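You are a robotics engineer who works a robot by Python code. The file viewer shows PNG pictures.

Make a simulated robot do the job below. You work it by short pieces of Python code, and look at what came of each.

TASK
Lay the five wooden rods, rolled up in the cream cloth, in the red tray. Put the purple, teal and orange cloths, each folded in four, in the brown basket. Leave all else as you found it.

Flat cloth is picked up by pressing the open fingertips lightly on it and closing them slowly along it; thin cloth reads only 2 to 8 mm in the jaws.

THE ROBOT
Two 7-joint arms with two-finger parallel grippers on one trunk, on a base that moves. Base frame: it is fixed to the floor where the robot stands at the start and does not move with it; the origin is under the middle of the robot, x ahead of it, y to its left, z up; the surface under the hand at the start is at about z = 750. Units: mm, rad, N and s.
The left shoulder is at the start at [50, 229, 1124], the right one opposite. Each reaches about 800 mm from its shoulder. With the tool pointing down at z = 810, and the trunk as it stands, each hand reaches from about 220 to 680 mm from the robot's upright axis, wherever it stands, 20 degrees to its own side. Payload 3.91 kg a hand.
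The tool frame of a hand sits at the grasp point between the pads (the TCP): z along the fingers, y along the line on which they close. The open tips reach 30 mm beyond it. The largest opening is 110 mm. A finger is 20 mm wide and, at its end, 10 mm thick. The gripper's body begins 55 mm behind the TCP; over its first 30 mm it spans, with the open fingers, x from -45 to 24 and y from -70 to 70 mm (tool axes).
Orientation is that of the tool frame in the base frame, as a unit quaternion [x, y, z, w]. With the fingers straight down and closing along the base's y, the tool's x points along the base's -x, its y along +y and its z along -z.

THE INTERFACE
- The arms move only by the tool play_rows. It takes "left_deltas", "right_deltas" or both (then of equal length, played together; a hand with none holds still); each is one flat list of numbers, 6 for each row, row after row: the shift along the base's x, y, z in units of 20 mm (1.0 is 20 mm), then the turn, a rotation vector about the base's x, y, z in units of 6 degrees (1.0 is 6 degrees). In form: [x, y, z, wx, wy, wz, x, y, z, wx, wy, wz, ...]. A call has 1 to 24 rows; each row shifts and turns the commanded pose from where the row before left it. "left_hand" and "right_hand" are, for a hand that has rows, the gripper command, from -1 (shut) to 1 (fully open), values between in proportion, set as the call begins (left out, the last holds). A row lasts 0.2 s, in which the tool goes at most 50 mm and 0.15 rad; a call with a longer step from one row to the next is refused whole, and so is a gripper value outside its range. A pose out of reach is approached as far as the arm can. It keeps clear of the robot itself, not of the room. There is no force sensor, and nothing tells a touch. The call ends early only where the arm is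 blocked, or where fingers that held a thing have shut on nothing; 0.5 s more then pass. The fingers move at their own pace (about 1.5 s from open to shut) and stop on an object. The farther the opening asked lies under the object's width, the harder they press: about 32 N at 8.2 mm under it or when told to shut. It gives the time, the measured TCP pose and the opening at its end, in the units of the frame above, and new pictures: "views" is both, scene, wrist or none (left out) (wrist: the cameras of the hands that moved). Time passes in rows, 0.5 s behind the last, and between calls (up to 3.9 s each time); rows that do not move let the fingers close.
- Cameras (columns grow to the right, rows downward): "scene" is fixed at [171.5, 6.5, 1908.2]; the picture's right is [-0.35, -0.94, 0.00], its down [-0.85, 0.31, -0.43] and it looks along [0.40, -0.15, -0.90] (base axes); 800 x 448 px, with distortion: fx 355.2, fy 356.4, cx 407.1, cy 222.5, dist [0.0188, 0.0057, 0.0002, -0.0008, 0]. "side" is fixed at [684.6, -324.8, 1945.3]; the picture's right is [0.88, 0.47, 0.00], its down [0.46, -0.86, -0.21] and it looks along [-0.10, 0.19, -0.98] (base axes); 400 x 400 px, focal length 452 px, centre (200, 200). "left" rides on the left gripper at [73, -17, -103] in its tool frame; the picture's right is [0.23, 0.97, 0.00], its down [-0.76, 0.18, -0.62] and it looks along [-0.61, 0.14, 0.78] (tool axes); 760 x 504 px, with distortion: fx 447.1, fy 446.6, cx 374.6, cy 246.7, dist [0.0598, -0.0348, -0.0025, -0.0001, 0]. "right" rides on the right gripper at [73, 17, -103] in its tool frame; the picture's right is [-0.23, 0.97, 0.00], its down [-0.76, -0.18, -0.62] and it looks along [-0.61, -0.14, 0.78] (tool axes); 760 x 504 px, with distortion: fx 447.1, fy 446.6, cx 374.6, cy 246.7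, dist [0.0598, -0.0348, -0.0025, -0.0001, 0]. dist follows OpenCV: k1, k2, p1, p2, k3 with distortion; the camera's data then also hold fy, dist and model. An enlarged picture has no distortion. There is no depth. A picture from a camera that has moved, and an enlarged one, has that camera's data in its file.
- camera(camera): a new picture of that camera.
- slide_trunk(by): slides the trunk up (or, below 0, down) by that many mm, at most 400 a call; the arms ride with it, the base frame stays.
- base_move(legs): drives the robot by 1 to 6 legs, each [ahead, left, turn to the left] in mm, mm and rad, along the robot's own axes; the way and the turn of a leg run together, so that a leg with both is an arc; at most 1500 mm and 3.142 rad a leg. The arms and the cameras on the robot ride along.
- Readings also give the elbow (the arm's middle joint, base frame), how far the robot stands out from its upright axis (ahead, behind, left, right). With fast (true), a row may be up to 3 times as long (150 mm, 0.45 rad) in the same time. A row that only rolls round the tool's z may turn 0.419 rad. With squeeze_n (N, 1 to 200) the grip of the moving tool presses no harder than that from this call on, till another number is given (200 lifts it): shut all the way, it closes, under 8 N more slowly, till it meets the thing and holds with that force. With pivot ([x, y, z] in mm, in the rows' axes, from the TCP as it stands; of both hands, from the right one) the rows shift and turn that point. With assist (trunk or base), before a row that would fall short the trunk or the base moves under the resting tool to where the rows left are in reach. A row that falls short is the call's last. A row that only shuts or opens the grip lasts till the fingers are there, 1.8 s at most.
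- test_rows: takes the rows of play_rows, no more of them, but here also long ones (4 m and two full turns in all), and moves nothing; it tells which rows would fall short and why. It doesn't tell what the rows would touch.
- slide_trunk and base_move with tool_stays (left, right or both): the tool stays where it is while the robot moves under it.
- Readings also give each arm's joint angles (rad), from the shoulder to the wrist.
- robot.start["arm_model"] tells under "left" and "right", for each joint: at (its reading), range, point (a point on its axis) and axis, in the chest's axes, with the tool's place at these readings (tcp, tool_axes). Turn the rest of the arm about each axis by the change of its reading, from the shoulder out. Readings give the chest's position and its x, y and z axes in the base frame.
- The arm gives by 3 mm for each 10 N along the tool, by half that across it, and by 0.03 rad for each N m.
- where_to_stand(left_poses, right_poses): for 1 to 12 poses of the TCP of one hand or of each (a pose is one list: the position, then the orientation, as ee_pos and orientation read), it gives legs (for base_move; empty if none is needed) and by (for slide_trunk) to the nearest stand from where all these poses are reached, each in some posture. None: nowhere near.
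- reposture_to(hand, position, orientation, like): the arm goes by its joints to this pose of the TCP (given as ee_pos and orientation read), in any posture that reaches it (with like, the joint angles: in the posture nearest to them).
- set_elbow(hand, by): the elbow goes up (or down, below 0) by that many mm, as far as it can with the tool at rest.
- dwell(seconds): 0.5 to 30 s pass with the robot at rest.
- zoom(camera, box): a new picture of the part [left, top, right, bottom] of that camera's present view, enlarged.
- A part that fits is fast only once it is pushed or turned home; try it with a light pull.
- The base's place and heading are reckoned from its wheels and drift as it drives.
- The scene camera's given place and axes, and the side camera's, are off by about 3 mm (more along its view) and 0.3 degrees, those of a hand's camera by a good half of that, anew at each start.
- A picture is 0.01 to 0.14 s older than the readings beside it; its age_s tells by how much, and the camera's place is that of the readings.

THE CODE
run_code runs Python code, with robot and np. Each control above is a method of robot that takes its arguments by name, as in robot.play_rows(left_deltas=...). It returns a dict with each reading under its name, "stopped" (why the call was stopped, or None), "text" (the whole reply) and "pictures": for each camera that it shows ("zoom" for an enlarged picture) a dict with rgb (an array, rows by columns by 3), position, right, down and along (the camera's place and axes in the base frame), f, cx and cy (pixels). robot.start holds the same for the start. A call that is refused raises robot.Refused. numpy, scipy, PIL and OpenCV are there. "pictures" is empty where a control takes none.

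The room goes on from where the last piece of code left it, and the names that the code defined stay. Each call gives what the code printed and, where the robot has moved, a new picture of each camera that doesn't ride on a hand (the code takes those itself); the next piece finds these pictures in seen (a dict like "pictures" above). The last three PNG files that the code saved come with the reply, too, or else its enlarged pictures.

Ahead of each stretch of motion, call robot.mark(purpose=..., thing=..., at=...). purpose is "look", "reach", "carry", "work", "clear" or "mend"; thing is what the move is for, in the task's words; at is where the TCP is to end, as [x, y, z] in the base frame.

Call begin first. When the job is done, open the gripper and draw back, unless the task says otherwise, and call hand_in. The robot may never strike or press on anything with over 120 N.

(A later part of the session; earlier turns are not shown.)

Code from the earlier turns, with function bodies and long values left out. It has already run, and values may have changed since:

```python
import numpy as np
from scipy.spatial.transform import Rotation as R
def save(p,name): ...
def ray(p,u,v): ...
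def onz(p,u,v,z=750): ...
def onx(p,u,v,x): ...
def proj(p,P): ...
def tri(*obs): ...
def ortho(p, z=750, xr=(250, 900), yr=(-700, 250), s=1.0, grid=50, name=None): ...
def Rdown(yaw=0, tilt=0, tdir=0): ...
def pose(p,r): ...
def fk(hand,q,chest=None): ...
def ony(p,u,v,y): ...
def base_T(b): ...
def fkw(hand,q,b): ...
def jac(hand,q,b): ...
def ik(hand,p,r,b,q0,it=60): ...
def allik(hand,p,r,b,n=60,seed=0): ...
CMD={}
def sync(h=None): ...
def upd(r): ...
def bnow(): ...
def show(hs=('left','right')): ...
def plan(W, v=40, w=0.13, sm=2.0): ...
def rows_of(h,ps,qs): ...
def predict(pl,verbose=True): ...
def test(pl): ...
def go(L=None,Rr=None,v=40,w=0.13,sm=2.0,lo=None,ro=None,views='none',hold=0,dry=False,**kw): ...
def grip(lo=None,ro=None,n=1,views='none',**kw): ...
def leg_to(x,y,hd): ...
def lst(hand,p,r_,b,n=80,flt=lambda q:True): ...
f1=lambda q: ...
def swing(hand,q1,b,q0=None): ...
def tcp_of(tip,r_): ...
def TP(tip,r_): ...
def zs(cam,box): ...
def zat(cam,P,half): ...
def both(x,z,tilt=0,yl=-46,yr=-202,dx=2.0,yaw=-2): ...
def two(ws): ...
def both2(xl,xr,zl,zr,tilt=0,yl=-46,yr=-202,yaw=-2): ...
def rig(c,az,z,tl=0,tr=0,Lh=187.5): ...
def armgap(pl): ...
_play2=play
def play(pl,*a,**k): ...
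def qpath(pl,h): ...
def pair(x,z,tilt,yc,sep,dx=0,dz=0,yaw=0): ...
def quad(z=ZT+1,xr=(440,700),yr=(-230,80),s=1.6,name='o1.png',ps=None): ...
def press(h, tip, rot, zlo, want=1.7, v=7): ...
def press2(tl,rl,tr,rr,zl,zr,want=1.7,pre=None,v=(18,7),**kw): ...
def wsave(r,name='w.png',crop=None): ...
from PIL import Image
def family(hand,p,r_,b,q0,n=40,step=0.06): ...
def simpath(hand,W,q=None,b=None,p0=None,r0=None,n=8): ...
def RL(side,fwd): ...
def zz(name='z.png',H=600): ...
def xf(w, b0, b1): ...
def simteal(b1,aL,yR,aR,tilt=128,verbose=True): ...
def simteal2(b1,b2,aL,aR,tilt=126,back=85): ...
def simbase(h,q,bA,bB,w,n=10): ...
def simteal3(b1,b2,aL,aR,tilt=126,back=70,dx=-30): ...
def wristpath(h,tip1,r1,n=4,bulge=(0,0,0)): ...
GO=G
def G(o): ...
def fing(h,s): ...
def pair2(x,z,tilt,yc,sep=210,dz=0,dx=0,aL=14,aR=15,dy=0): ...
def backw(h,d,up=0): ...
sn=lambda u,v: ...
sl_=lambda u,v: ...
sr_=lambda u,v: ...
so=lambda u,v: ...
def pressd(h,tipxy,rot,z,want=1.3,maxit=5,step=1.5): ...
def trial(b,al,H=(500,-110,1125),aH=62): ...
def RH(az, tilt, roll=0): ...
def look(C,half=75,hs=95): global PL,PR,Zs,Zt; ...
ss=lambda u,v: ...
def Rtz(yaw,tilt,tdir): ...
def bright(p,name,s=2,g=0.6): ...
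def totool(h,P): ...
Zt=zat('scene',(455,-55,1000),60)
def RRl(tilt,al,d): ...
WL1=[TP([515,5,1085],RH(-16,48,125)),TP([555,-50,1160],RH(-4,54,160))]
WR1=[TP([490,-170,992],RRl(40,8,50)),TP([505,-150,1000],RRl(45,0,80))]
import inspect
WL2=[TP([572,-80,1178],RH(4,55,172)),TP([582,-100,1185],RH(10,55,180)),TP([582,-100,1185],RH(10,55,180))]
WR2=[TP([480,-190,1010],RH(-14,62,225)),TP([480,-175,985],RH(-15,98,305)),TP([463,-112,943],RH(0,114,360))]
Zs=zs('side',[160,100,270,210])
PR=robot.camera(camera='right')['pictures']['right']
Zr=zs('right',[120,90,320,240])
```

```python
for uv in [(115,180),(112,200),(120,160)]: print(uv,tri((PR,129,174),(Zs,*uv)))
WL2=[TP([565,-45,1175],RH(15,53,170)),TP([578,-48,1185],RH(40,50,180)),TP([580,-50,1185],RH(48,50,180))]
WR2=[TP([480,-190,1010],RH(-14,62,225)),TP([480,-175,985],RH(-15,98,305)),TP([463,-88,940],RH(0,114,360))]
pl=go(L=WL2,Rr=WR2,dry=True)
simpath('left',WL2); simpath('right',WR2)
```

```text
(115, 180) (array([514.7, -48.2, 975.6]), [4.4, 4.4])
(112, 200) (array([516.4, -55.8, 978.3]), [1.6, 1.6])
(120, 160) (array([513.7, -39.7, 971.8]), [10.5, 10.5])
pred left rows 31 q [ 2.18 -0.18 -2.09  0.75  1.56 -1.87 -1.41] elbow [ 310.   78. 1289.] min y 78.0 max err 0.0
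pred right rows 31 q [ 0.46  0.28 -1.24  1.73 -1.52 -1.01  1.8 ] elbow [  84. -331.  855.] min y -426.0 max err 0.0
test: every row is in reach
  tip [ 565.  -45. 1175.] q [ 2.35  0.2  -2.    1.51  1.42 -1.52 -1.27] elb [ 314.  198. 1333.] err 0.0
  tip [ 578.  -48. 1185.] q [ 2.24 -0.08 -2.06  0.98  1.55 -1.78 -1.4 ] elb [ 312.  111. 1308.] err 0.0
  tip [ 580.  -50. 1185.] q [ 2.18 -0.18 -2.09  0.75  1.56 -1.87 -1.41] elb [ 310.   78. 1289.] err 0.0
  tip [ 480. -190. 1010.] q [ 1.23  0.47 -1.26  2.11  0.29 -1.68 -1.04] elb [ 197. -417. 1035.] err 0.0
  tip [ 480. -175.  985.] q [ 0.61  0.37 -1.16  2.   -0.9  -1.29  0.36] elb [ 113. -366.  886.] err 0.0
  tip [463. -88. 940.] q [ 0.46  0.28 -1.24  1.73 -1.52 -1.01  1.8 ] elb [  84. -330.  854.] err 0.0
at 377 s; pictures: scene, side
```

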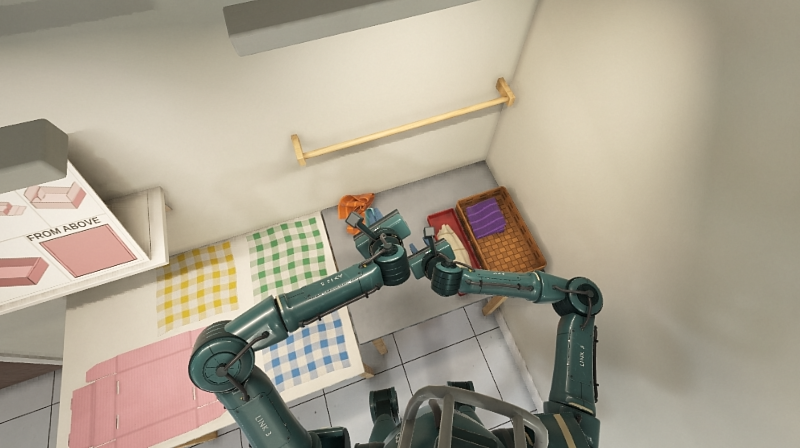

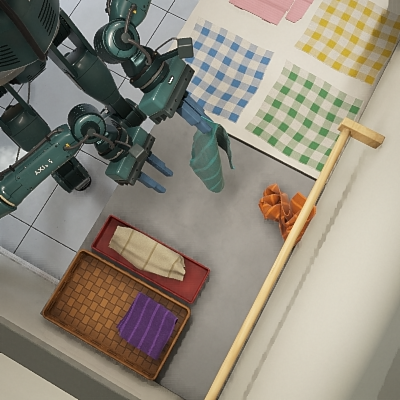

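```python
WL2=[TP([562,-42,1175],RH(15,53,170)),TP([570,-38,1185],RH(38,50,180)),TP([572,-36,1185],RH(45,50,180))]
WR2=[TP([480,-190,1010],RH(-14,62,225)),TP([478,-172,985],RH(-15,98,305)),TP([455,-76,940],RH(2,114,360))]
pl=go(L=WL2,Rr=WR2,dry=True,w=0.145)
g=armgap(pl); print(g)
if g.min()>170:
    robot.mark(purpose='reach',thing='teal cloth',at=[455,-76,940])
    r=play(pl); show()
```

```text
pred left rows 29 q [ 2.24 -0.08 -2.07  0.96  1.57 -1.84 -1.35] elbow [ 312.  110. 1308.] min y 110.0 max err 0.0
pred right rows 29 q [ 0.45  0.28 -1.27  1.75 -1.52 -1.    1.8 ] elbow [  83. -330.  854.] min y -426.0 max err 0.0
test: every row is in reach
[168. 175. 183. 191. 198. 205. 212. 217. 223. 232. 240. 248. 257. 265. 273. 281. 289. 297. 304. 312. 319. 327. 335. 344. 353. 363. 372. 380. 383.]
at 377 s; pictures: scene, side
```

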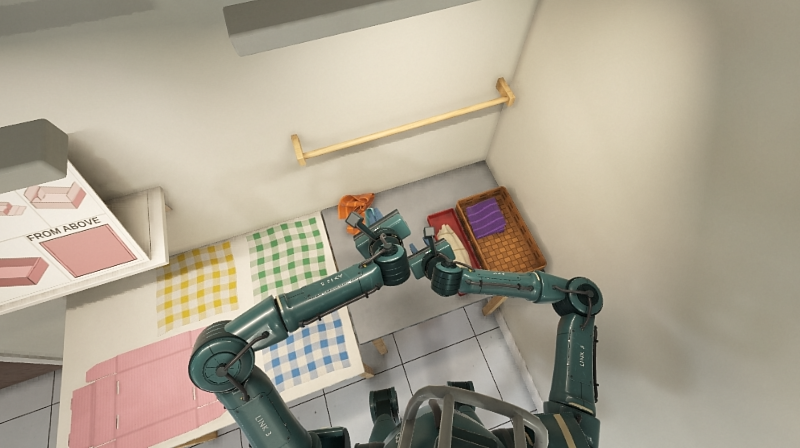

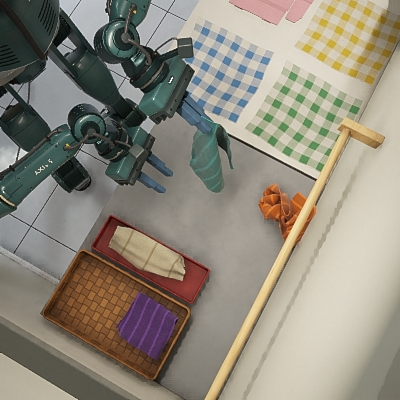

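```python
robot.mark(purpose='reach',thing='teal cloth',at=[455,-76,940])
r=play(pl); show()
```

```text
left [ 556.1  -53.  1204.1] err [ 0.4 -0.7 -0.2] rot err [ 0.  -0.  -0.2] open 1.9 elbow [311.9, 109.9, 1308.1] q [ 2.24 -0.08 -2.07  0.96  1.57 -1.83 -1.36]
right [427.8 -75.6 927.5] err [ 0.2  1.4 -0.3] rot err [0.2 0.1 0. ] open 30.1 elbow [82.9, -328.0, 852.9] q [ 0.45  0.28 -1.26  1.75 -1.53 -1.    1.8 ]
t 384.4 base [-20.1, 9.5, -0.265] chest [-22.3, 5.7, 1123.5] stopped None
at 384 s; pictures: scene, side
```

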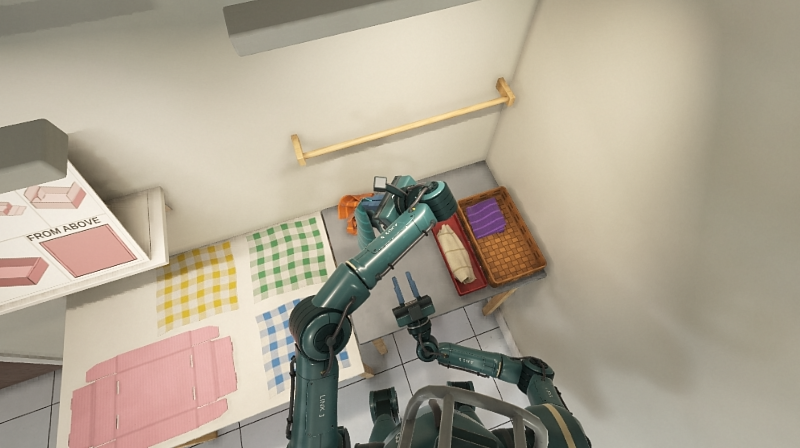

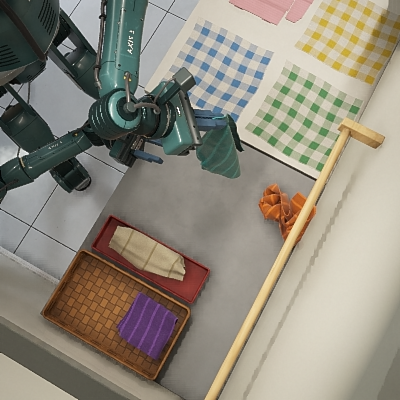

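```python
look([540,-60,980],half=70,hs=100)
```

```text
scales [0.7466666666666667, 0.6666666666666666] split at 1071
at 384 s; pictures: w.png, z.png
```

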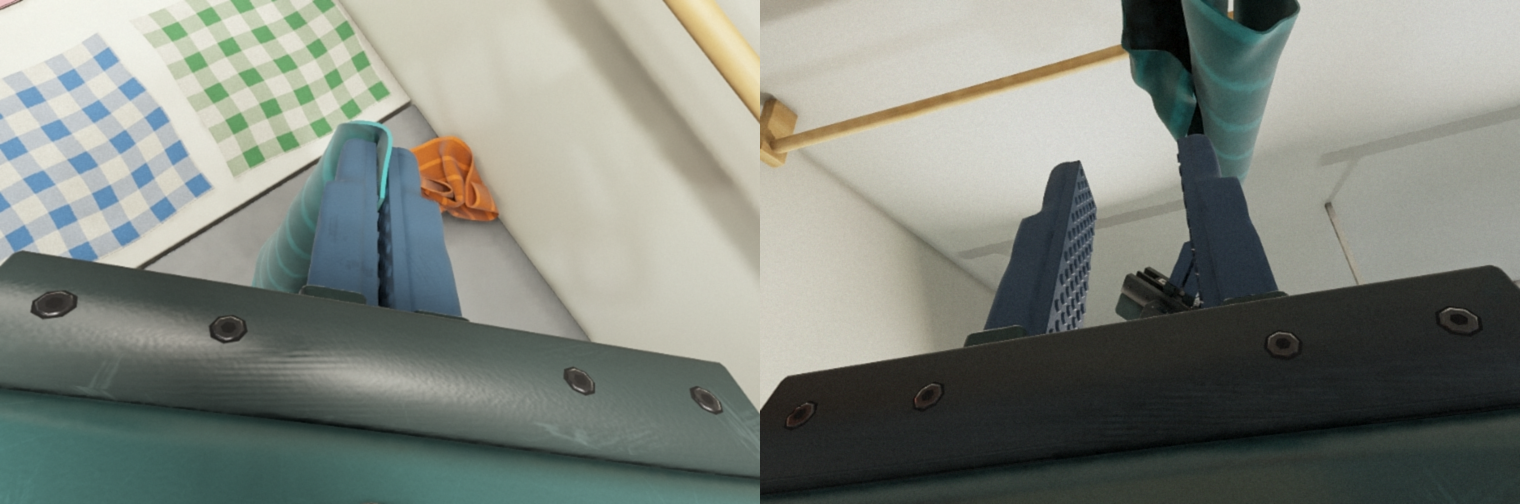

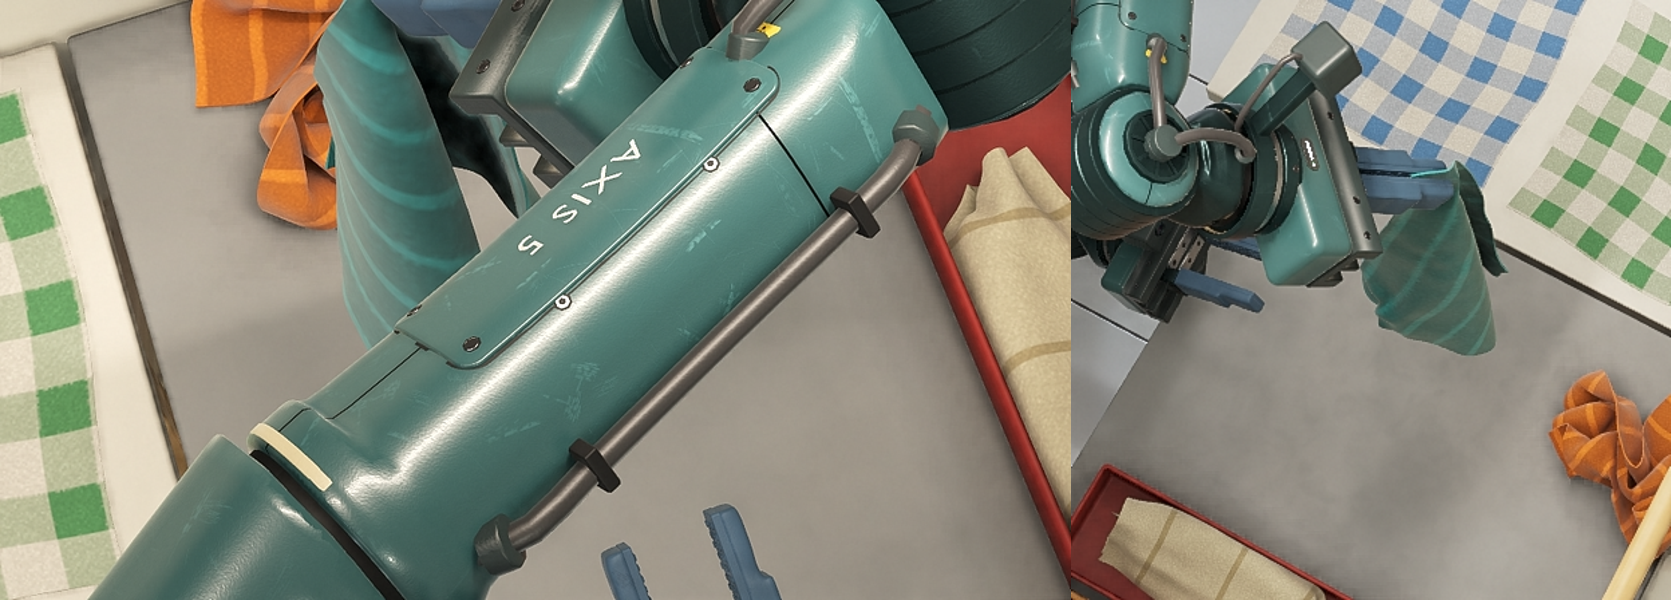

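```python
Zr=zs('right',[320,0,590,180])
bright(Zr,'z.png',1.5) if False else None
im=np.clip((Zr['rgb']/255.)**0.6*255,0,255).astype('uint8')
Image.fromarray(im).resize((1140,760)).save('z.png'); print(Zr['rgb'].shape)
Zs2=zs('side',[180,100,260,180]); Image.fromarray(Zs2['rgb']).resize((800,800)).save('z2.png')
P1=PR
for P in [(535,-70,1000),(535,-70,960),(560,-80,960)]: print(P,proj(PR,P))
```

```text
(505, 760, 3)
(535, -70, 1000) [390.5 116.9]
(535, -70, 960) [374.72  55.08]
(560, -80, 960) [348.08  24.94]
at 384 s; pictures: z.png, z2.png
```

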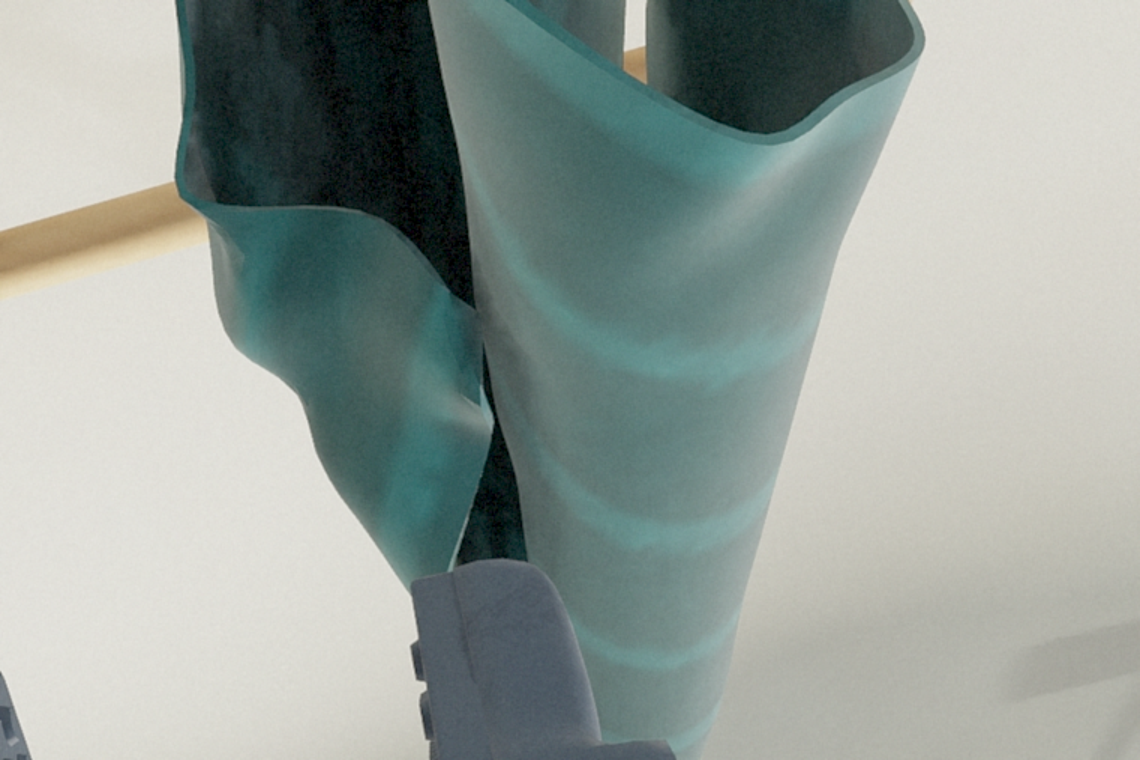

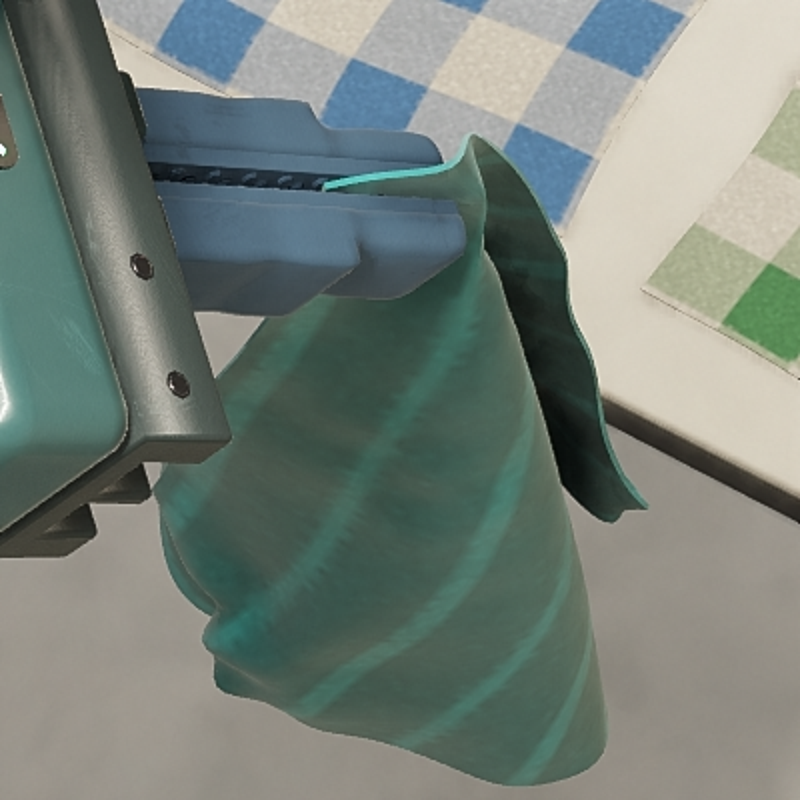

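```python
k=760/1140
for z in (950,960,970,980):
    print(z,'corner',onz(Zr,475*k,310*k,z),'ridge',onz(Zr,182*k,190*k,z),'kink',onz(Zr,493*k,425*k,z+20),'mid',onz(Zr,360*k,210*k,z))
for z in (900,920,940): print('lobe',z,onz(Zr,780*k,140*k,z),onz(Zr,920*k,45*k,z),onz(Zr,520*k,0,z))
print(tri((Zr,182*k,190*k),(Zs2,218/2,680/2)),tri((Zr,235*k,345*k),(Zs2,205/2,640/2)),tri((Zr,182*k,190*k),(Zs2,205/2,640/2)),tri((Zr,235*k,345*k),(Zs2,205/2,610/2)))
print(tri((Zr,493*k,425*k),(Zs2,160/2,500/2)))
print('B',onz(Zs2,645/2,505/2,970))
print(tri((Zr,780*k,140*k),(Zt,380*.7467,335*.7467)))
```

```text
950 corner [503.02 -48.56 950.  ] ridge [530.02 -73.81 950.  ] kink [507.79 -47.8  970.  ] mid [520.26 -56.81 950.  ]
960 corner [513.78 -47.56 960.  ] ridge [542.86 -74.74 960.  ] kink [517.44 -46.87 980.  ] mid [532.35 -56.44 960.  ]
970 corner [524.55 -46.55 970.  ] ridge [555.69 -75.66 970.  ] kink [527.1  -45.95 990.  ] mid [544.44 -56.06 970.  ]
980 corner [535.31 -45.55 980.  ] ridge [568.52 -76.59 980.  ] kink [ 536.75  -45.03 1000.  ] mid [556.52 -55.69 980.  ]
lobe 900 [456.28 -34.24 900.  ] [460.98 -24.85 900.  ] [474.75 -45.89 900.  ]
lobe 920 [479.57 -27.43 920.  ] [485.43 -15.72 920.  ] [502.62 -41.97 920.  ]
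lobe 940 [502.86 -20.63 940.  ] [509.89  -6.58 940.  ] [530.49 -38.06 940.  ]
(array([552.5, -72.7, 968.6]), [2.9, 2.9]) (array([548.6, -71.3, 989.4]), [2.9, 2.9]) (array([545.7, -68.6, 964.8]), [6.7, 6.7]) (array([546. , -68.3, 988.5]), [6.1, 6.1])
(array([524.1, -45.2, 987.8]), [1.2, 1.2])
B [617.84  12.09 970.  ]
(array([549.5,  -3.7, 980.3]), [3.2, 3.2])
at 384 s; pictures: none, as the robot has not moved
```

```python
print([np.round(j['range'],2) for j in robot.start['arm_model']['left']['joints']] if 'joints' in robot.start['arm_model']['left'] else robot.start['arm_model']['left'].keys())
for az,t in [(57,50),(60,42),(65,35)]:
    simpath('left',[TP([565,-36,1185],RH(az,t,180))])
simpath('right',[TP([470,-48,952],RH(-15,114,360)),TP([530,-62,978],RH(-15,114,360))])
simpath('right',[TP([470,-48,952],RH(-25,114,360)),TP([530,-62,978],RH(-25,114,360))])
```

```text
dict_keys(['at', 'range', 'point', 'axis', 'slides', 'tcp', 'tool_axes'])
  tip [ 565.  -36. 1185.] q [ 2.17 -0.21 -2.12  0.69  1.59 -1.97 -1.34] elb [ 309.   71. 1284.] err 0.0
  tip [ 565.  -36. 1185.] q [ 2.14 -0.22 -2.08  0.54  1.65 -2.   -1.38] elb [ 311.   66. 1277.] err 0.0
  tip [ 565.  -36. 1185.] q [ 2.1  -0.36 -2.53  0.19  2.11 -2.01 -1.51] elb [ 302.   33. 1254.] err 0.0
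  tip [470. -48. 952.] q [ 0.42 -0.01 -1.22  1.54 -1.58 -1.22  1.59] elb [ 102. -240.  844.] err 0.0
  tip [530. -62. 978.] q [ 0.55 -0.06 -1.13  1.42 -1.5  -1.13  1.62] elb [ 139. -236.  865.] err 0.0
  tip [470. -48. 952.] q [ 0.41 -0.14 -1.19  1.41 -1.64 -1.36  1.54] elb [ 107. -203.  848.] err 0.0
  tip [530. -62. 978.] q [ 0.55 -0.19 -1.1   1.28 -1.57 -1.27  1.57] elb [ 145. -198.  871.] err 0.0
at 384 s; pictures: none, as the robot has not moved
```

```python
Zr1=Zr
robot.mark(purpose='reach',thing='teal cloth',at=[470,-24,948])
r=go(Rr=[TP([470,-24,948],RH(-28,114,0))],v=30,w=0.12); show()
PR=robot.camera(camera='right')['pictures']['right']
Image.fromarray(np.clip((PR['rgb']/255.)**0.6*255,0,255).astype('uint8')).resize((1520,1008)).save('z.png')
```

```text
left [ 556.3  -52.8 1204. ] err [ 0.6 -0.5 -0.3] rot err [ 0.  -0.  -0.2] open 1.9 elbow [311.9, 109.9, 1308.1] q [ 2.24 -0.08 -2.07  0.96  1.57 -1.83 -1.36]
right [445.6  -9.5 935.1] err [-0.2  1.6 -0.7] rot err [-0.  -0.2 -0. ] open 30.1 elbow [132.9, -182.9, 865.0] q [ 0.51 -0.22 -1.31  1.26 -1.56 -1.52  1.56]
t 386.2 base [-20.1, 9.5, -0.265] chest [-22.2, 5.8, 1123.2] stopped None
at 386 s; pictures: scene, side, z.png
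```

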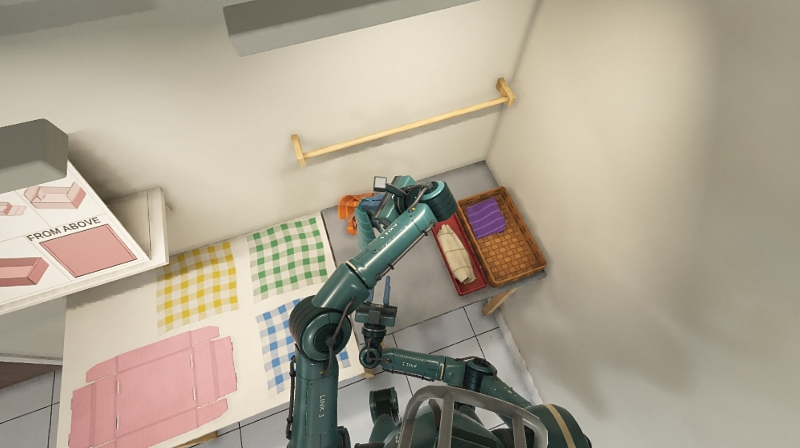

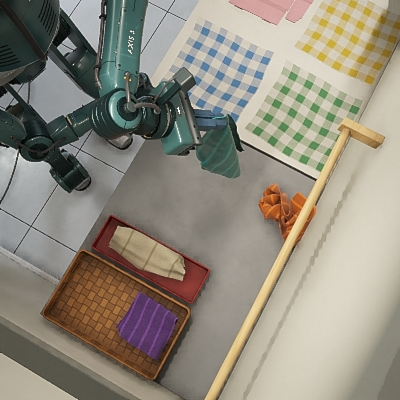

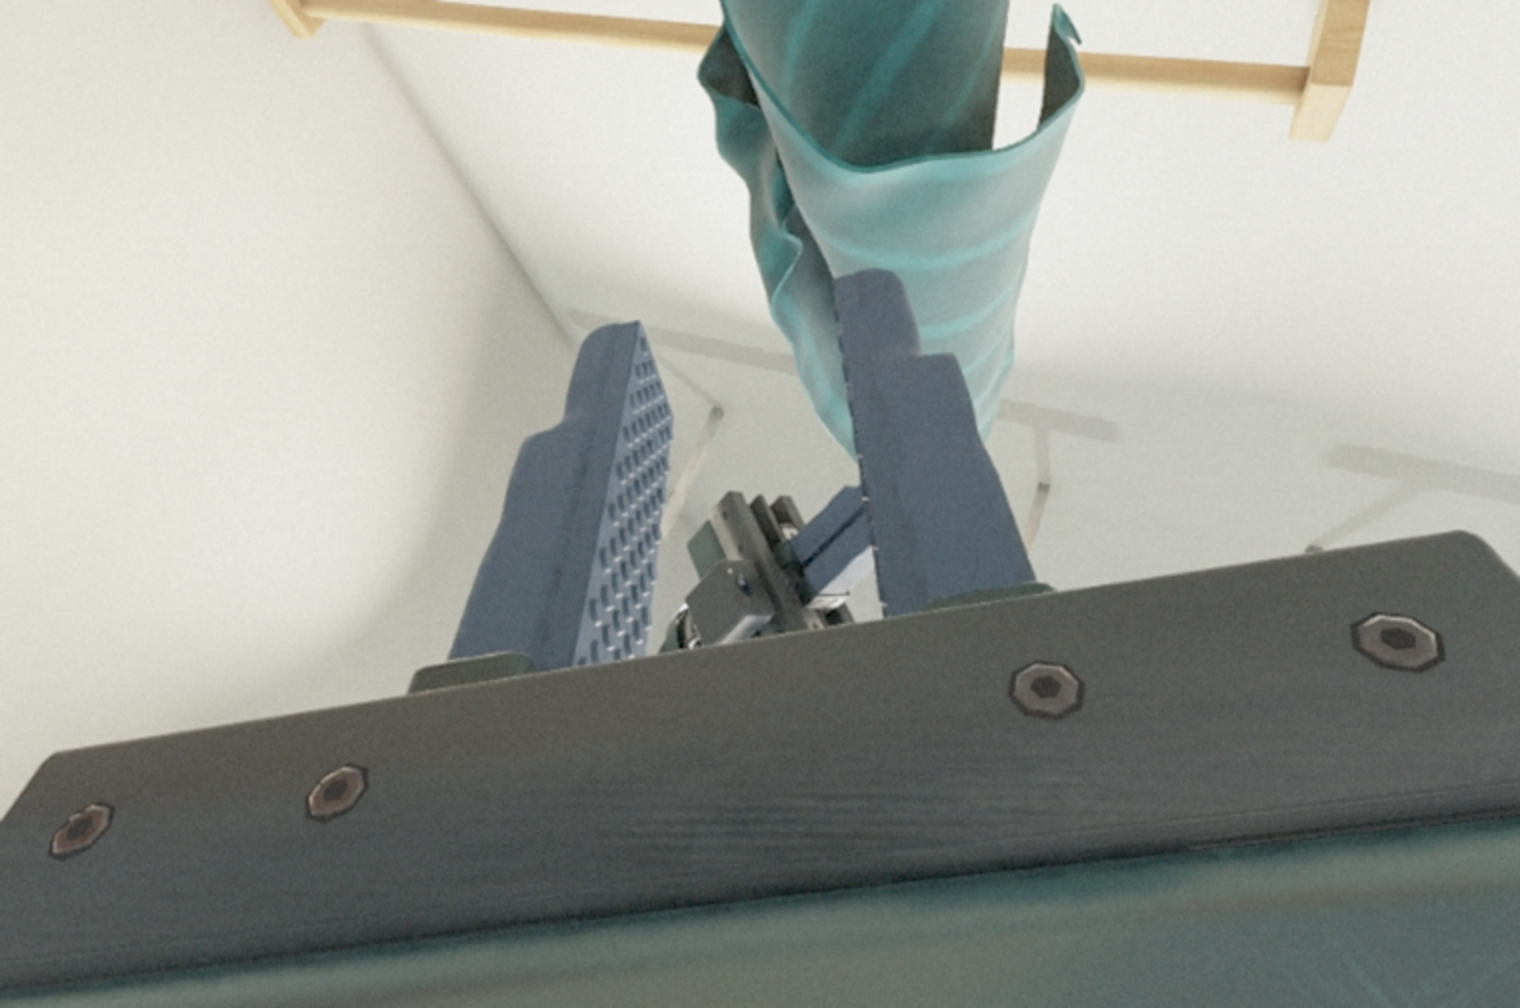

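```python
P2=PR
Zr2=zs('right',[320,0,590,180])
Image.fromarray(np.clip((Zr2['rgb']/255.)**0.6*255,0,255).astype('uint8')).resize((1140,760)).save('z.png')
print('lobe tip',tri((Zr1,778*k,140*k),(P2,862/2,170/2)))
print('lobe left',tri((Zr1,922*k,45*k),(P2,1083/2,85/2)))
print('ridge',tri((Zr1,180*k,185*k),(P2,699/2,76/2)))
print('kink',tri((Zr1,493*k,425*k),(P2,801/2,245/2)))
print('B',tri((P2,1080/2,43/2),(Zs2,645/2,505/2)),tri((P2,1057/2,5/2),(Zs2,615/2,520/2)))
for z in (950,955,960,965,970,975,980):
    P=onz(Zr1,475*k,310*k,z); print(P.round(1),(proj(Zr2,P)/k).round())
```

```text
lobe tip (array([510.8, -18.3, 947.4]), [0.6, 0.6])
lobe left (array([558.9,  10.4, 974.1]), [4.7, 4.7])
ridge (array([550.7, -75.2, 966.9]), [1.2, 1.2])
kink (array([529.4, -45.4, 993.9]), [1.1, 1.1])
B (array([ 620.5,   -1.1, 1008.4]), [0.1, 0.1]) (array([615.5,  -5.1, 994.8]), [2.3, 2.3])
[503.  -48.6 950. ] [129. 385.]
[508.4 -48.1 955. ] [170. 382.]
[513.8 -47.6 960. ] [208. 380.]
[519.2 -47.1 965. ] [244. 377.]
[524.5 -46.6 970. ] [278. 375.]
[529.9 -46.  975. ] [310. 373.]
[535.3 -45.5 980. ] [339. 371.]
at 386 s; pictures: z.png
```

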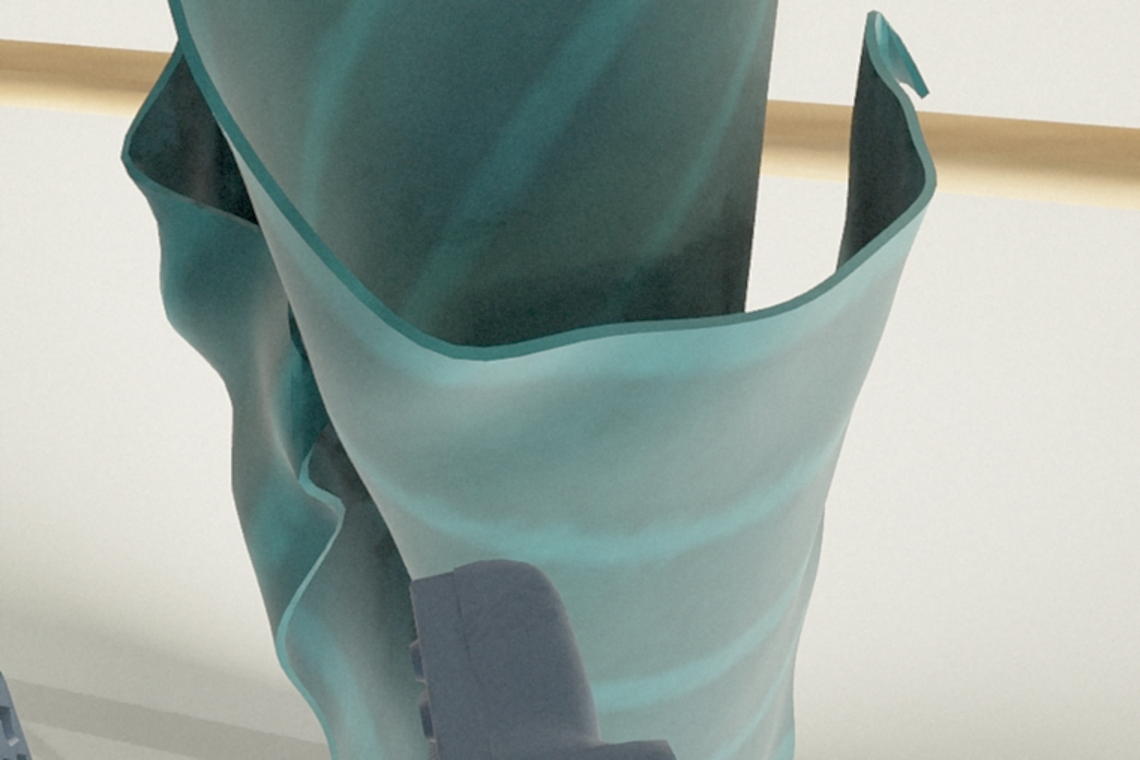

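```python
print(np.round(robot.start['arm_model']['left']['range'],2))
for tip,rot,name in [([530,-30,1140],RH(30,20,180),'30/20'),([520,-20,1140],RH(30,10,180),'30/10'),([500,-20,1140],RH(20,0,180),'20/0'),([520,-20,1140],RH(0,10,180),'0/10'),
   ([530,-20,1150],GO(-90,42,26),'GO'),([530,-20,1150],R.from_euler('z',-45,degrees=True)*GO(-90,42,10),'GO-45'),([540,-20,1150],R.from_euler('z',-60,degrees=True)*GO(-90,42,10),'GO-60')]:
    print(name,rot.as_matrix().T.round(2).tolist()); simpath('left',[TP(tip,rot)])
```

```text
[[-1.15  2.97]
 [-0.4   2.57]
 [-2.57  2.57]
 [ 0.03  2.51]
 [-2.86  2.86]
 [-2.01  2.01]
 [-3.    3.  ]]
30/20 [[0.81, 0.47, 0.34], [0.5, -0.87, 0.0], [0.3, 0.17, -0.94]]
  tip [ 530.  -30. 1140.] q [ 2.21  0.24 -1.85  1.22  1.83 -1.73 -1.47] elb [ 340.  202. 1300.] err 0.0
30/10 [[0.85, 0.49, 0.17], [0.5, -0.87, 0.0], [0.15, 0.09, -0.98]]
  tip [ 520.  -20. 1140.] q [ 2.17  0.29 -1.8   1.18  1.94 -1.77 -1.52] elb [ 347.  218. 1291.] err 0.0
20/0 [[0.94, 0.34, 0.0], [0.34, -0.94, 0.0], [0.0, 0.0, -1.0]]
  tip [ 500.  -20. 1140.] q [ 2.13  0.34 -1.73  1.16  2.05 -1.81 -1.69] elb [ 353.  230. 1280.] err 0.0
0/10 [[0.98, 0.0, 0.17], [0.0, -1.0, 0.0], [0.17, 0.0, -0.98]]
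  tip [ 520.  -20. 1140.] q [ 2.17  0.37 -1.76  1.26  1.93 -1.7  -2.01] elb [ 348.  240. 1287.] err 0.0
GO [[0.29, 0.9, -0.33], [0.74, 0.0, 0.67], [0.6, -0.44, -0.67]]
  tip [ 530.  -20. 1150.] q [ 2.24  0.78 -1.8   1.92  1.48 -1.05 -0.24] elb [ 318.  364. 1264.] err 0.0
GO-45 [[0.78, 0.61, -0.13], [0.53, -0.53, 0.67], [0.34, -0.59, -0.73]]
  tip [ 530.  -20. 1150.] q [ 2.09  0.83 -1.66  1.72  1.86 -1.06 -1.22] elb [ 329.  372. 1234.] err 0.0
GO-60 [[0.91, 0.39, -0.13], [0.37, -0.64, 0.67], [0.18, -0.66, -0.73]]
  tip [ 540.  -20. 1150.] q [ 1.99  0.8  -1.58  1.55  2.06 -1.14 -1.65] elb [ 342.  362. 1217.] err 0.0
at 386 s; pictures: none, as the robot has not moved
```

```python
for tip in ([540,-20,1150],[530,-15,1150],[525,-10,1150]):
  for t in (5,-3):
    print(tip,t); simpath('left',[TP(tip,RH(50,t,180))])
simpath('right',[TP([432,-42,930],RH(-8,114,0))])
```

```text
[540, -20, 1150] 5
  tip [ 540.  -20. 1150.] q [ 2.14  0.21 -1.8   0.92  1.98 -1.85 -1.32] elb [ 350.  192. 1284.] err 0.0
[540, -20, 1150] -3
  tip [ 540.  -20. 1150.] q [ 2.1   0.25 -1.75  0.87  2.05 -1.86 -1.35] elb [ 356.  200. 1275.] err 0.0
[530, -15, 1150] 5
  tip [ 530.  -15. 1150.] q [ 2.15  0.25 -1.79  1.    2.   -1.84 -1.28] elb [ 349.  205. 1287.] err 0.0
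[530, -15, 1150] -3
  tip [ 530.  -15. 1150.] q [ 2.12  0.29 -1.75  0.95  2.06 -1.84 -1.31] elb [ 355.  214. 1277.] err 0.0
[525, -10, 1150] 5
  tip [ 525.  -10. 1150.] q [ 2.16  0.28 -1.79  1.05  2.   -1.84 -1.26] elb [ 348.  214. 1288.] err 0.0
[525, -10, 1150] -3
  tip [ 525.  -10. 1150.] q [ 2.12  0.32 -1.75  1.    2.07 -1.84 -1.29] elb [ 354.  223. 1278.] err 0.0
  tip [432. -42. 930.] q [ 0.47  0.13 -1.41  1.65 -1.51 -1.3   1.66] elb [ 101. -284.  849.] err 0.0
at 386 s; pictures: none, as the robot has not moved
```

```python
robot.mark(purpose='work',thing='teal cloth',at=[540,-20,1150])
r=go(L=[TP([562,-30,1175],RH(47,33,180)),TP([540,-20,1150],RH(50,-3,180))],Rr=[TP([440,-36,936],RH(-15,114,0)),TP([432,-42,930],RH(-8,114,0))],v=30,w=0.12); show()
```

```text
left [ 541.   -18.6 1180.3] err [-0.   0.2  0.3] rot err [-0.1  0.1 -0.2] open 1.9 elbow [357.1, 200.9, 1273.0] q [ 2.09  0.25 -1.73  0.87  2.04 -1.86 -1.35]
right [405.2 -36.5 917.5] err [ 0.3  1.7 -0.3] rot err [ 0.  -0.1  0. ] open 30.1 elbow [99.8, -281.9, 848.1] q [ 0.47  0.12 -1.41  1.64 -1.52 -1.3   1.66]
t 388.6 base [-20.1, 9.5, -0.265] chest [-22.3, 5.7, 1123.7] stopped None
at 389 s; pictures: scene, side
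```

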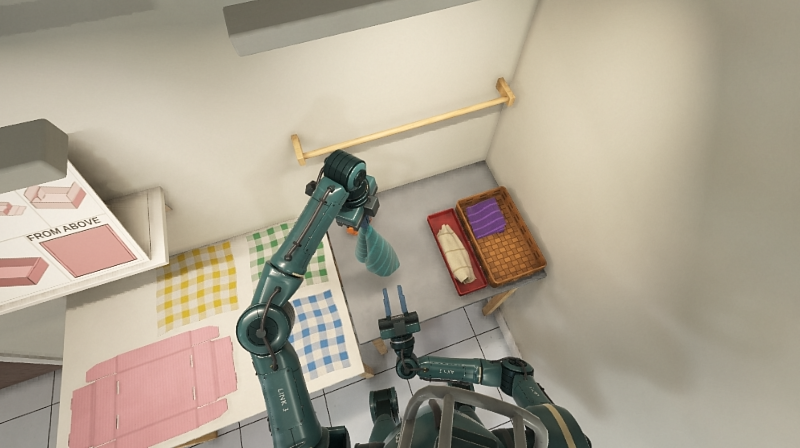

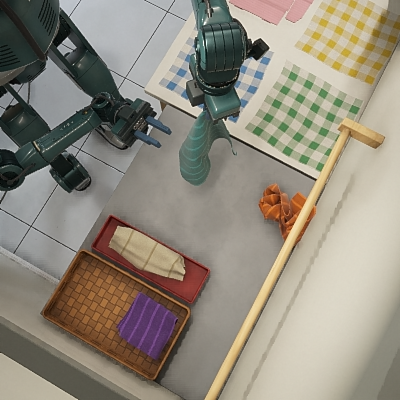

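```python
look([520,-30,960],half=70,hs=100)
def gam(p,name='g.png',s=2): Image.fromarray(np.clip((p['rgb']/255.)**0.6*255,0,255).astype('uint8')).resize((int(p['rgb'].shape[1]*s),int(p['rgb'].shape[0]*s))).save(name)
gam(PR,'w.png')
```

```text
scales [0.7466666666666667, 0.6666666666666666] split at 1071
at 392 s; pictures: z.png, w.png
```

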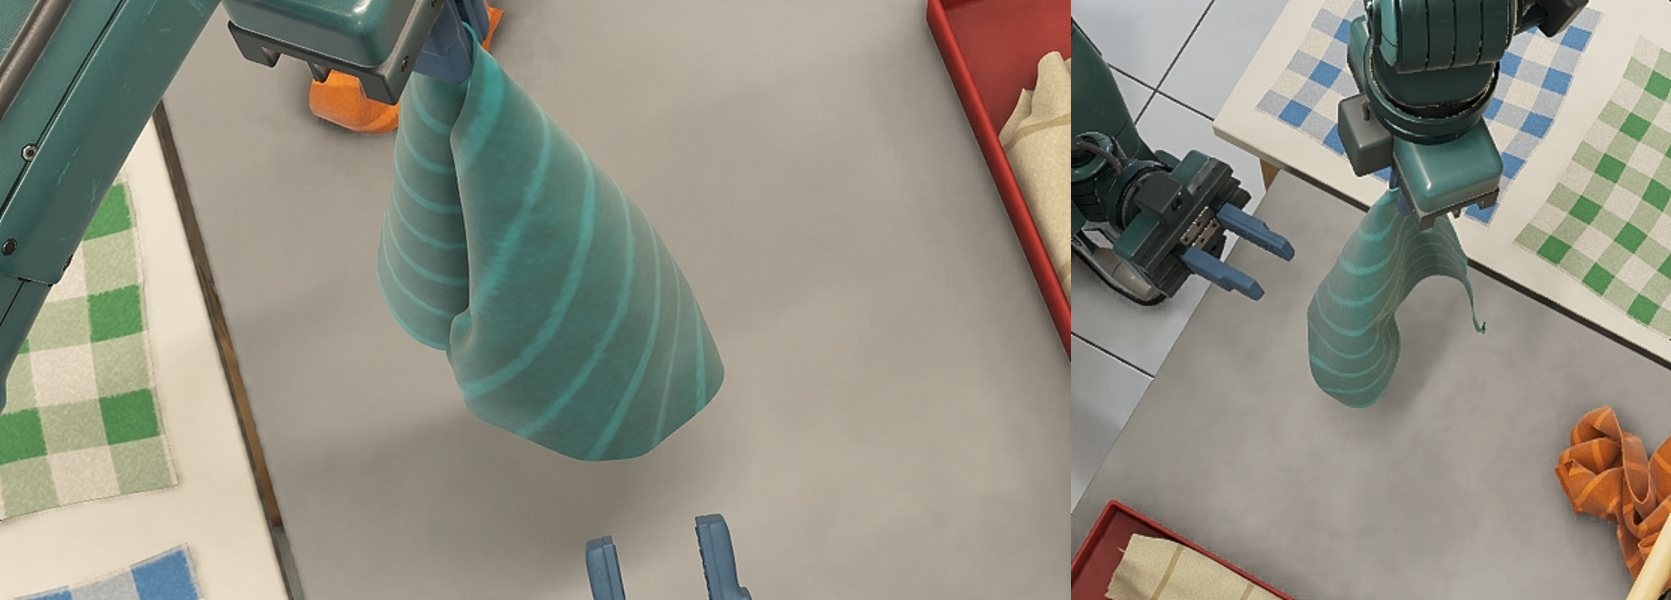

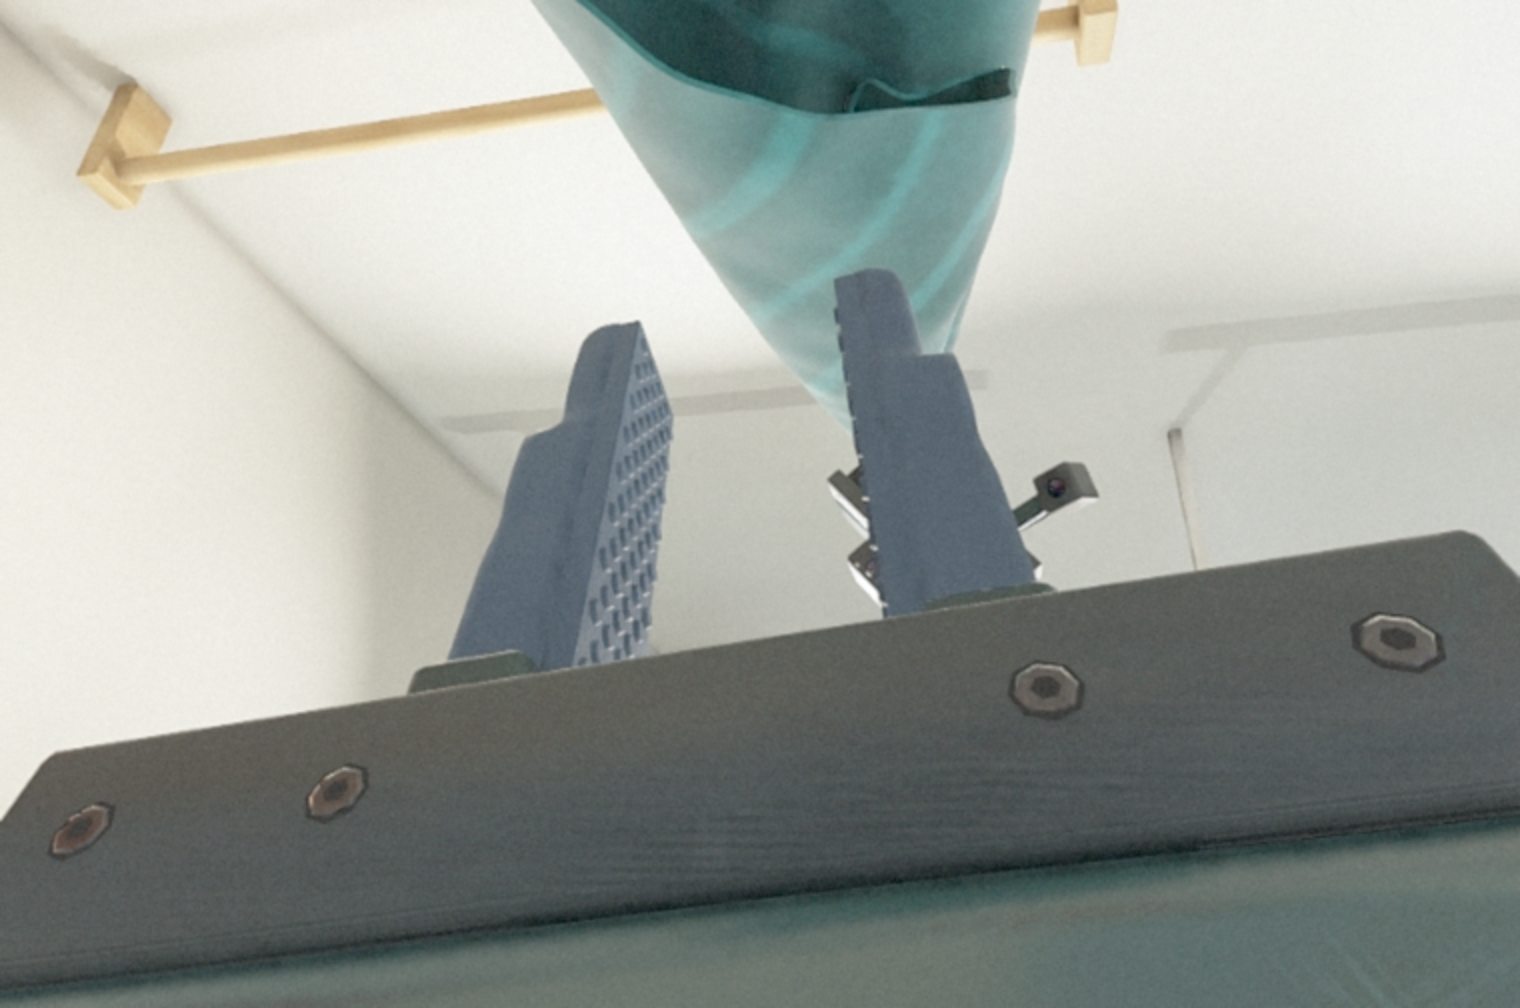

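```python
def LI(tilt,al,d=0): return GO(90,tilt,al)*R.from_euler('z',d,degrees=True)
W0=[TP([540,-20,1150],RH(50+a,0,180)) for a in (60,120,180,215)]
q=simpath('left',W0)
for d in (0,20,30):
    print('d',d)
    W=[TP([500,20,1060],LI(25,20,d)),TP([462,32,993],LI(38,30,d)),TP([507,32,939],LI(34,30,d)),TP([571,32,890],LI(28,30,d)),TP([615,32,847],LI(24,30,d)),TP([542,32,831],LI(28,30,d)),TP([480,32,761],LI(30,30,d))]
    simpath('left',W,q=q,p0=W0[-1][0],r0=W0[-1][1])
```

```text
  tip [ 540.  -20. 1150.] q [ 2.15  0.23 -1.86  0.89  2.1  -1.82 -0.31] elb [ 349.  196. 1287.] err 0.0
  tip [ 540.  -20. 1150.] q [ 2.2   0.21 -1.98  0.89  2.2  -1.77  0.7 ] elb [ 341.  194. 1298.] err 0.0
  tip [ 540.  -20. 1150.] q [ 2.25  0.18 -2.12  0.89  2.32 -1.73  1.71] elb [ 332.  189. 1310.] err 0.0
  tip [ 540.  -20. 1150.] q [ 2.29  0.16 -2.21  0.89  2.4  -1.7   2.29] elb [ 326.  184. 1317.] err 0.0
d 0
  tip [ 500.   20. 1060.] q [ 2.58  0.66 -2.41  1.97  1.93 -0.76  2.79] elb [ 275.  349. 1329.] err 0.0
  tip [462.  32. 993.] q [ 1.48  1.13 -1.39  2.36  1.02 -1.08  3.  ] elb [ 300.  438. 1114.] err 0.048
  tip [507.  32. 939.] q [ 1.39  1.08 -1.46  2.15  1.02 -0.93  2.88] elb [ 309.  428. 1097.] err 0.0
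  tip [571.  32. 890.] q [ 1.35  0.96 -1.49  1.81  1.23 -0.82  2.63] elb [ 330.  400. 1083.] err 0.0
  tip [615.  32. 847.] q [ 1.3   0.84 -1.5   1.52  1.41 -0.77  2.39] elb [ 347.  370. 1066.] err 0.0
  tip [542.  32. 831.] q [ 1.23  0.98 -1.54  1.87  1.03 -0.72  2.76] elb [ 321.  405. 1060.] err 0.0
  tip [480.  32. 761.] q [ 0.92  0.99 -1.47  1.99  0.59 -0.7   3.  ] elb [ 294.  415. 1012.] err 0.0
d 20
  tip [ 500.   20. 1060.] q [ 2.53  0.7  -2.35  1.97  1.88 -0.81  2.47] elb [ 281.  356. 1318.] err 0.0
  tip [462.  32. 993.] q [ 2.4   0.95 -2.42  2.36  0.98 -0.66  3.  ] elb [ 283.  415. 1254.] err 0.0
  tip [507.  32. 939.] q [ 2.22  0.88 -2.46  2.15  0.96 -0.5   2.96] elb [ 312.  393. 1237.] err 0.0
  tip [571.  32. 890.] q [ 2.12  0.69 -2.57  1.81  1.46 -0.24  2.54] elb [ 345.  341. 1237.] err 0.0
  tip [615.  32. 847.] q [ 1.84  0.7  -2.33  1.52  1.9  -0.36  1.98] elb [ 366.  335. 1175.] err 0.0
  tip [542.  32. 831.] q [ 1.85  0.81 -2.37  1.87  0.93 -0.36  2.88] elb [ 352.  366. 1172.] err 0.0
  tip [480.  32. 761.] q [ 1.33  0.95 -1.97  1.99  0.45 -0.58  3.  ] elb [ 328.  400. 1069.] err 0.0
d 30
  tip [ 500.   20. 1060.] q [ 2.51  0.71 -2.32  1.97  1.86 -0.84  2.3 ] elb [ 284.  359. 1313.] err 0.0
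  tip [462.  32. 993.] q [ 2.44  0.92 -2.48  2.36  0.96 -0.62  2.87] elb [ 281.  409. 1265.] err 0.0
  tip [507.  32. 939.] q [ 2.26  0.85 -2.5   2.15  0.94 -0.47  2.83] elb [ 312.  387. 1247.] err 0.0
  tip [571.  32. 890.] q [ 2.12  0.69 -2.57  1.81  1.46 -0.24  2.36] elb [ 345.  341. 1237.] err 0.0
  tip [615.  32. 847.] q [ 1.84  0.7  -2.33  1.52  1.9  -0.36  1.8 ] elb [ 366.  335. 1175.] err 0.0
  tip [542.  32. 831.] q [ 1.85  0.81 -2.37  1.87  0.93 -0.36  2.7 ] elb [ 352.  366. 1172.] err 0.0
  tip [480.  32. 761.] q [ 1.46  0.91 -2.13  1.99  0.38 -0.54  2.98] elb [ 339.  390. 1090.] err 0.0
at 392 s; pictures: none, as the robot has not moved
```

```python
ks=2/3
for z in (930,945,960): print(z,onz(Zs,(1483-1071)*ks,330*ks,z),onz(Zs,(1470-1071)*ks,312*ks,z),onz(Zs,(1462-1071)*ks,278*ks,z),onz(Zs,(1430-1071)*ks,275*ks,z))
Z3=zs('side',[195,110,255,170]); Image.fromarray(Z3['rgb']).resize((800,800)).save('z.png')
def testW(h,W):
    p,r_=CMD[h]; rows=[]
    for p1,r1 in W:
        rows+=list((np.array(p1)-p)/20)+list(np.degrees((r1*r_.inv()).as_rotvec())/6); p,r_=np.array(p1),r1
    t=robot.test_rows(**{h+'_deltas':[float(v) for v in rows]}); print(t['text'][:900])
for d in (0,10,20):
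    W=W0+[TP([520,10,1060],LI(15,20,d)),TP([475,32,993],LI(22,30,d)),TP([507,32,939],LI(24,30,d)),TP([571,32,890],LI(24,30,d)),TP([625,32,847],LI(22,30,d)),TP([542,32,831],LI(22,30,d)),TP([490,32,761],LI(22,30,d))]
    print(d); testW('left',W)
```

```text
930 [602.49  -1.85 930.  ] [586.71   6.43 930.  ] [568.17  28.41 930.  ] [544.75  18.65 930.  ]
945 [603.7   -6.63 945.  ] [588.16   1.54 945.  ] [569.89  23.19 945.  ] [546.82  13.57 945.  ]
960 [604.91 -11.4  960.  ] [589.6   -3.36 960.  ] [571.61  17.97 960.  ] [548.88   8.5  960.  ]
0
every row is in reach
10
every row is in reach
20
every row is in reach
at 392 s; pictures: scene, side, z.png
```

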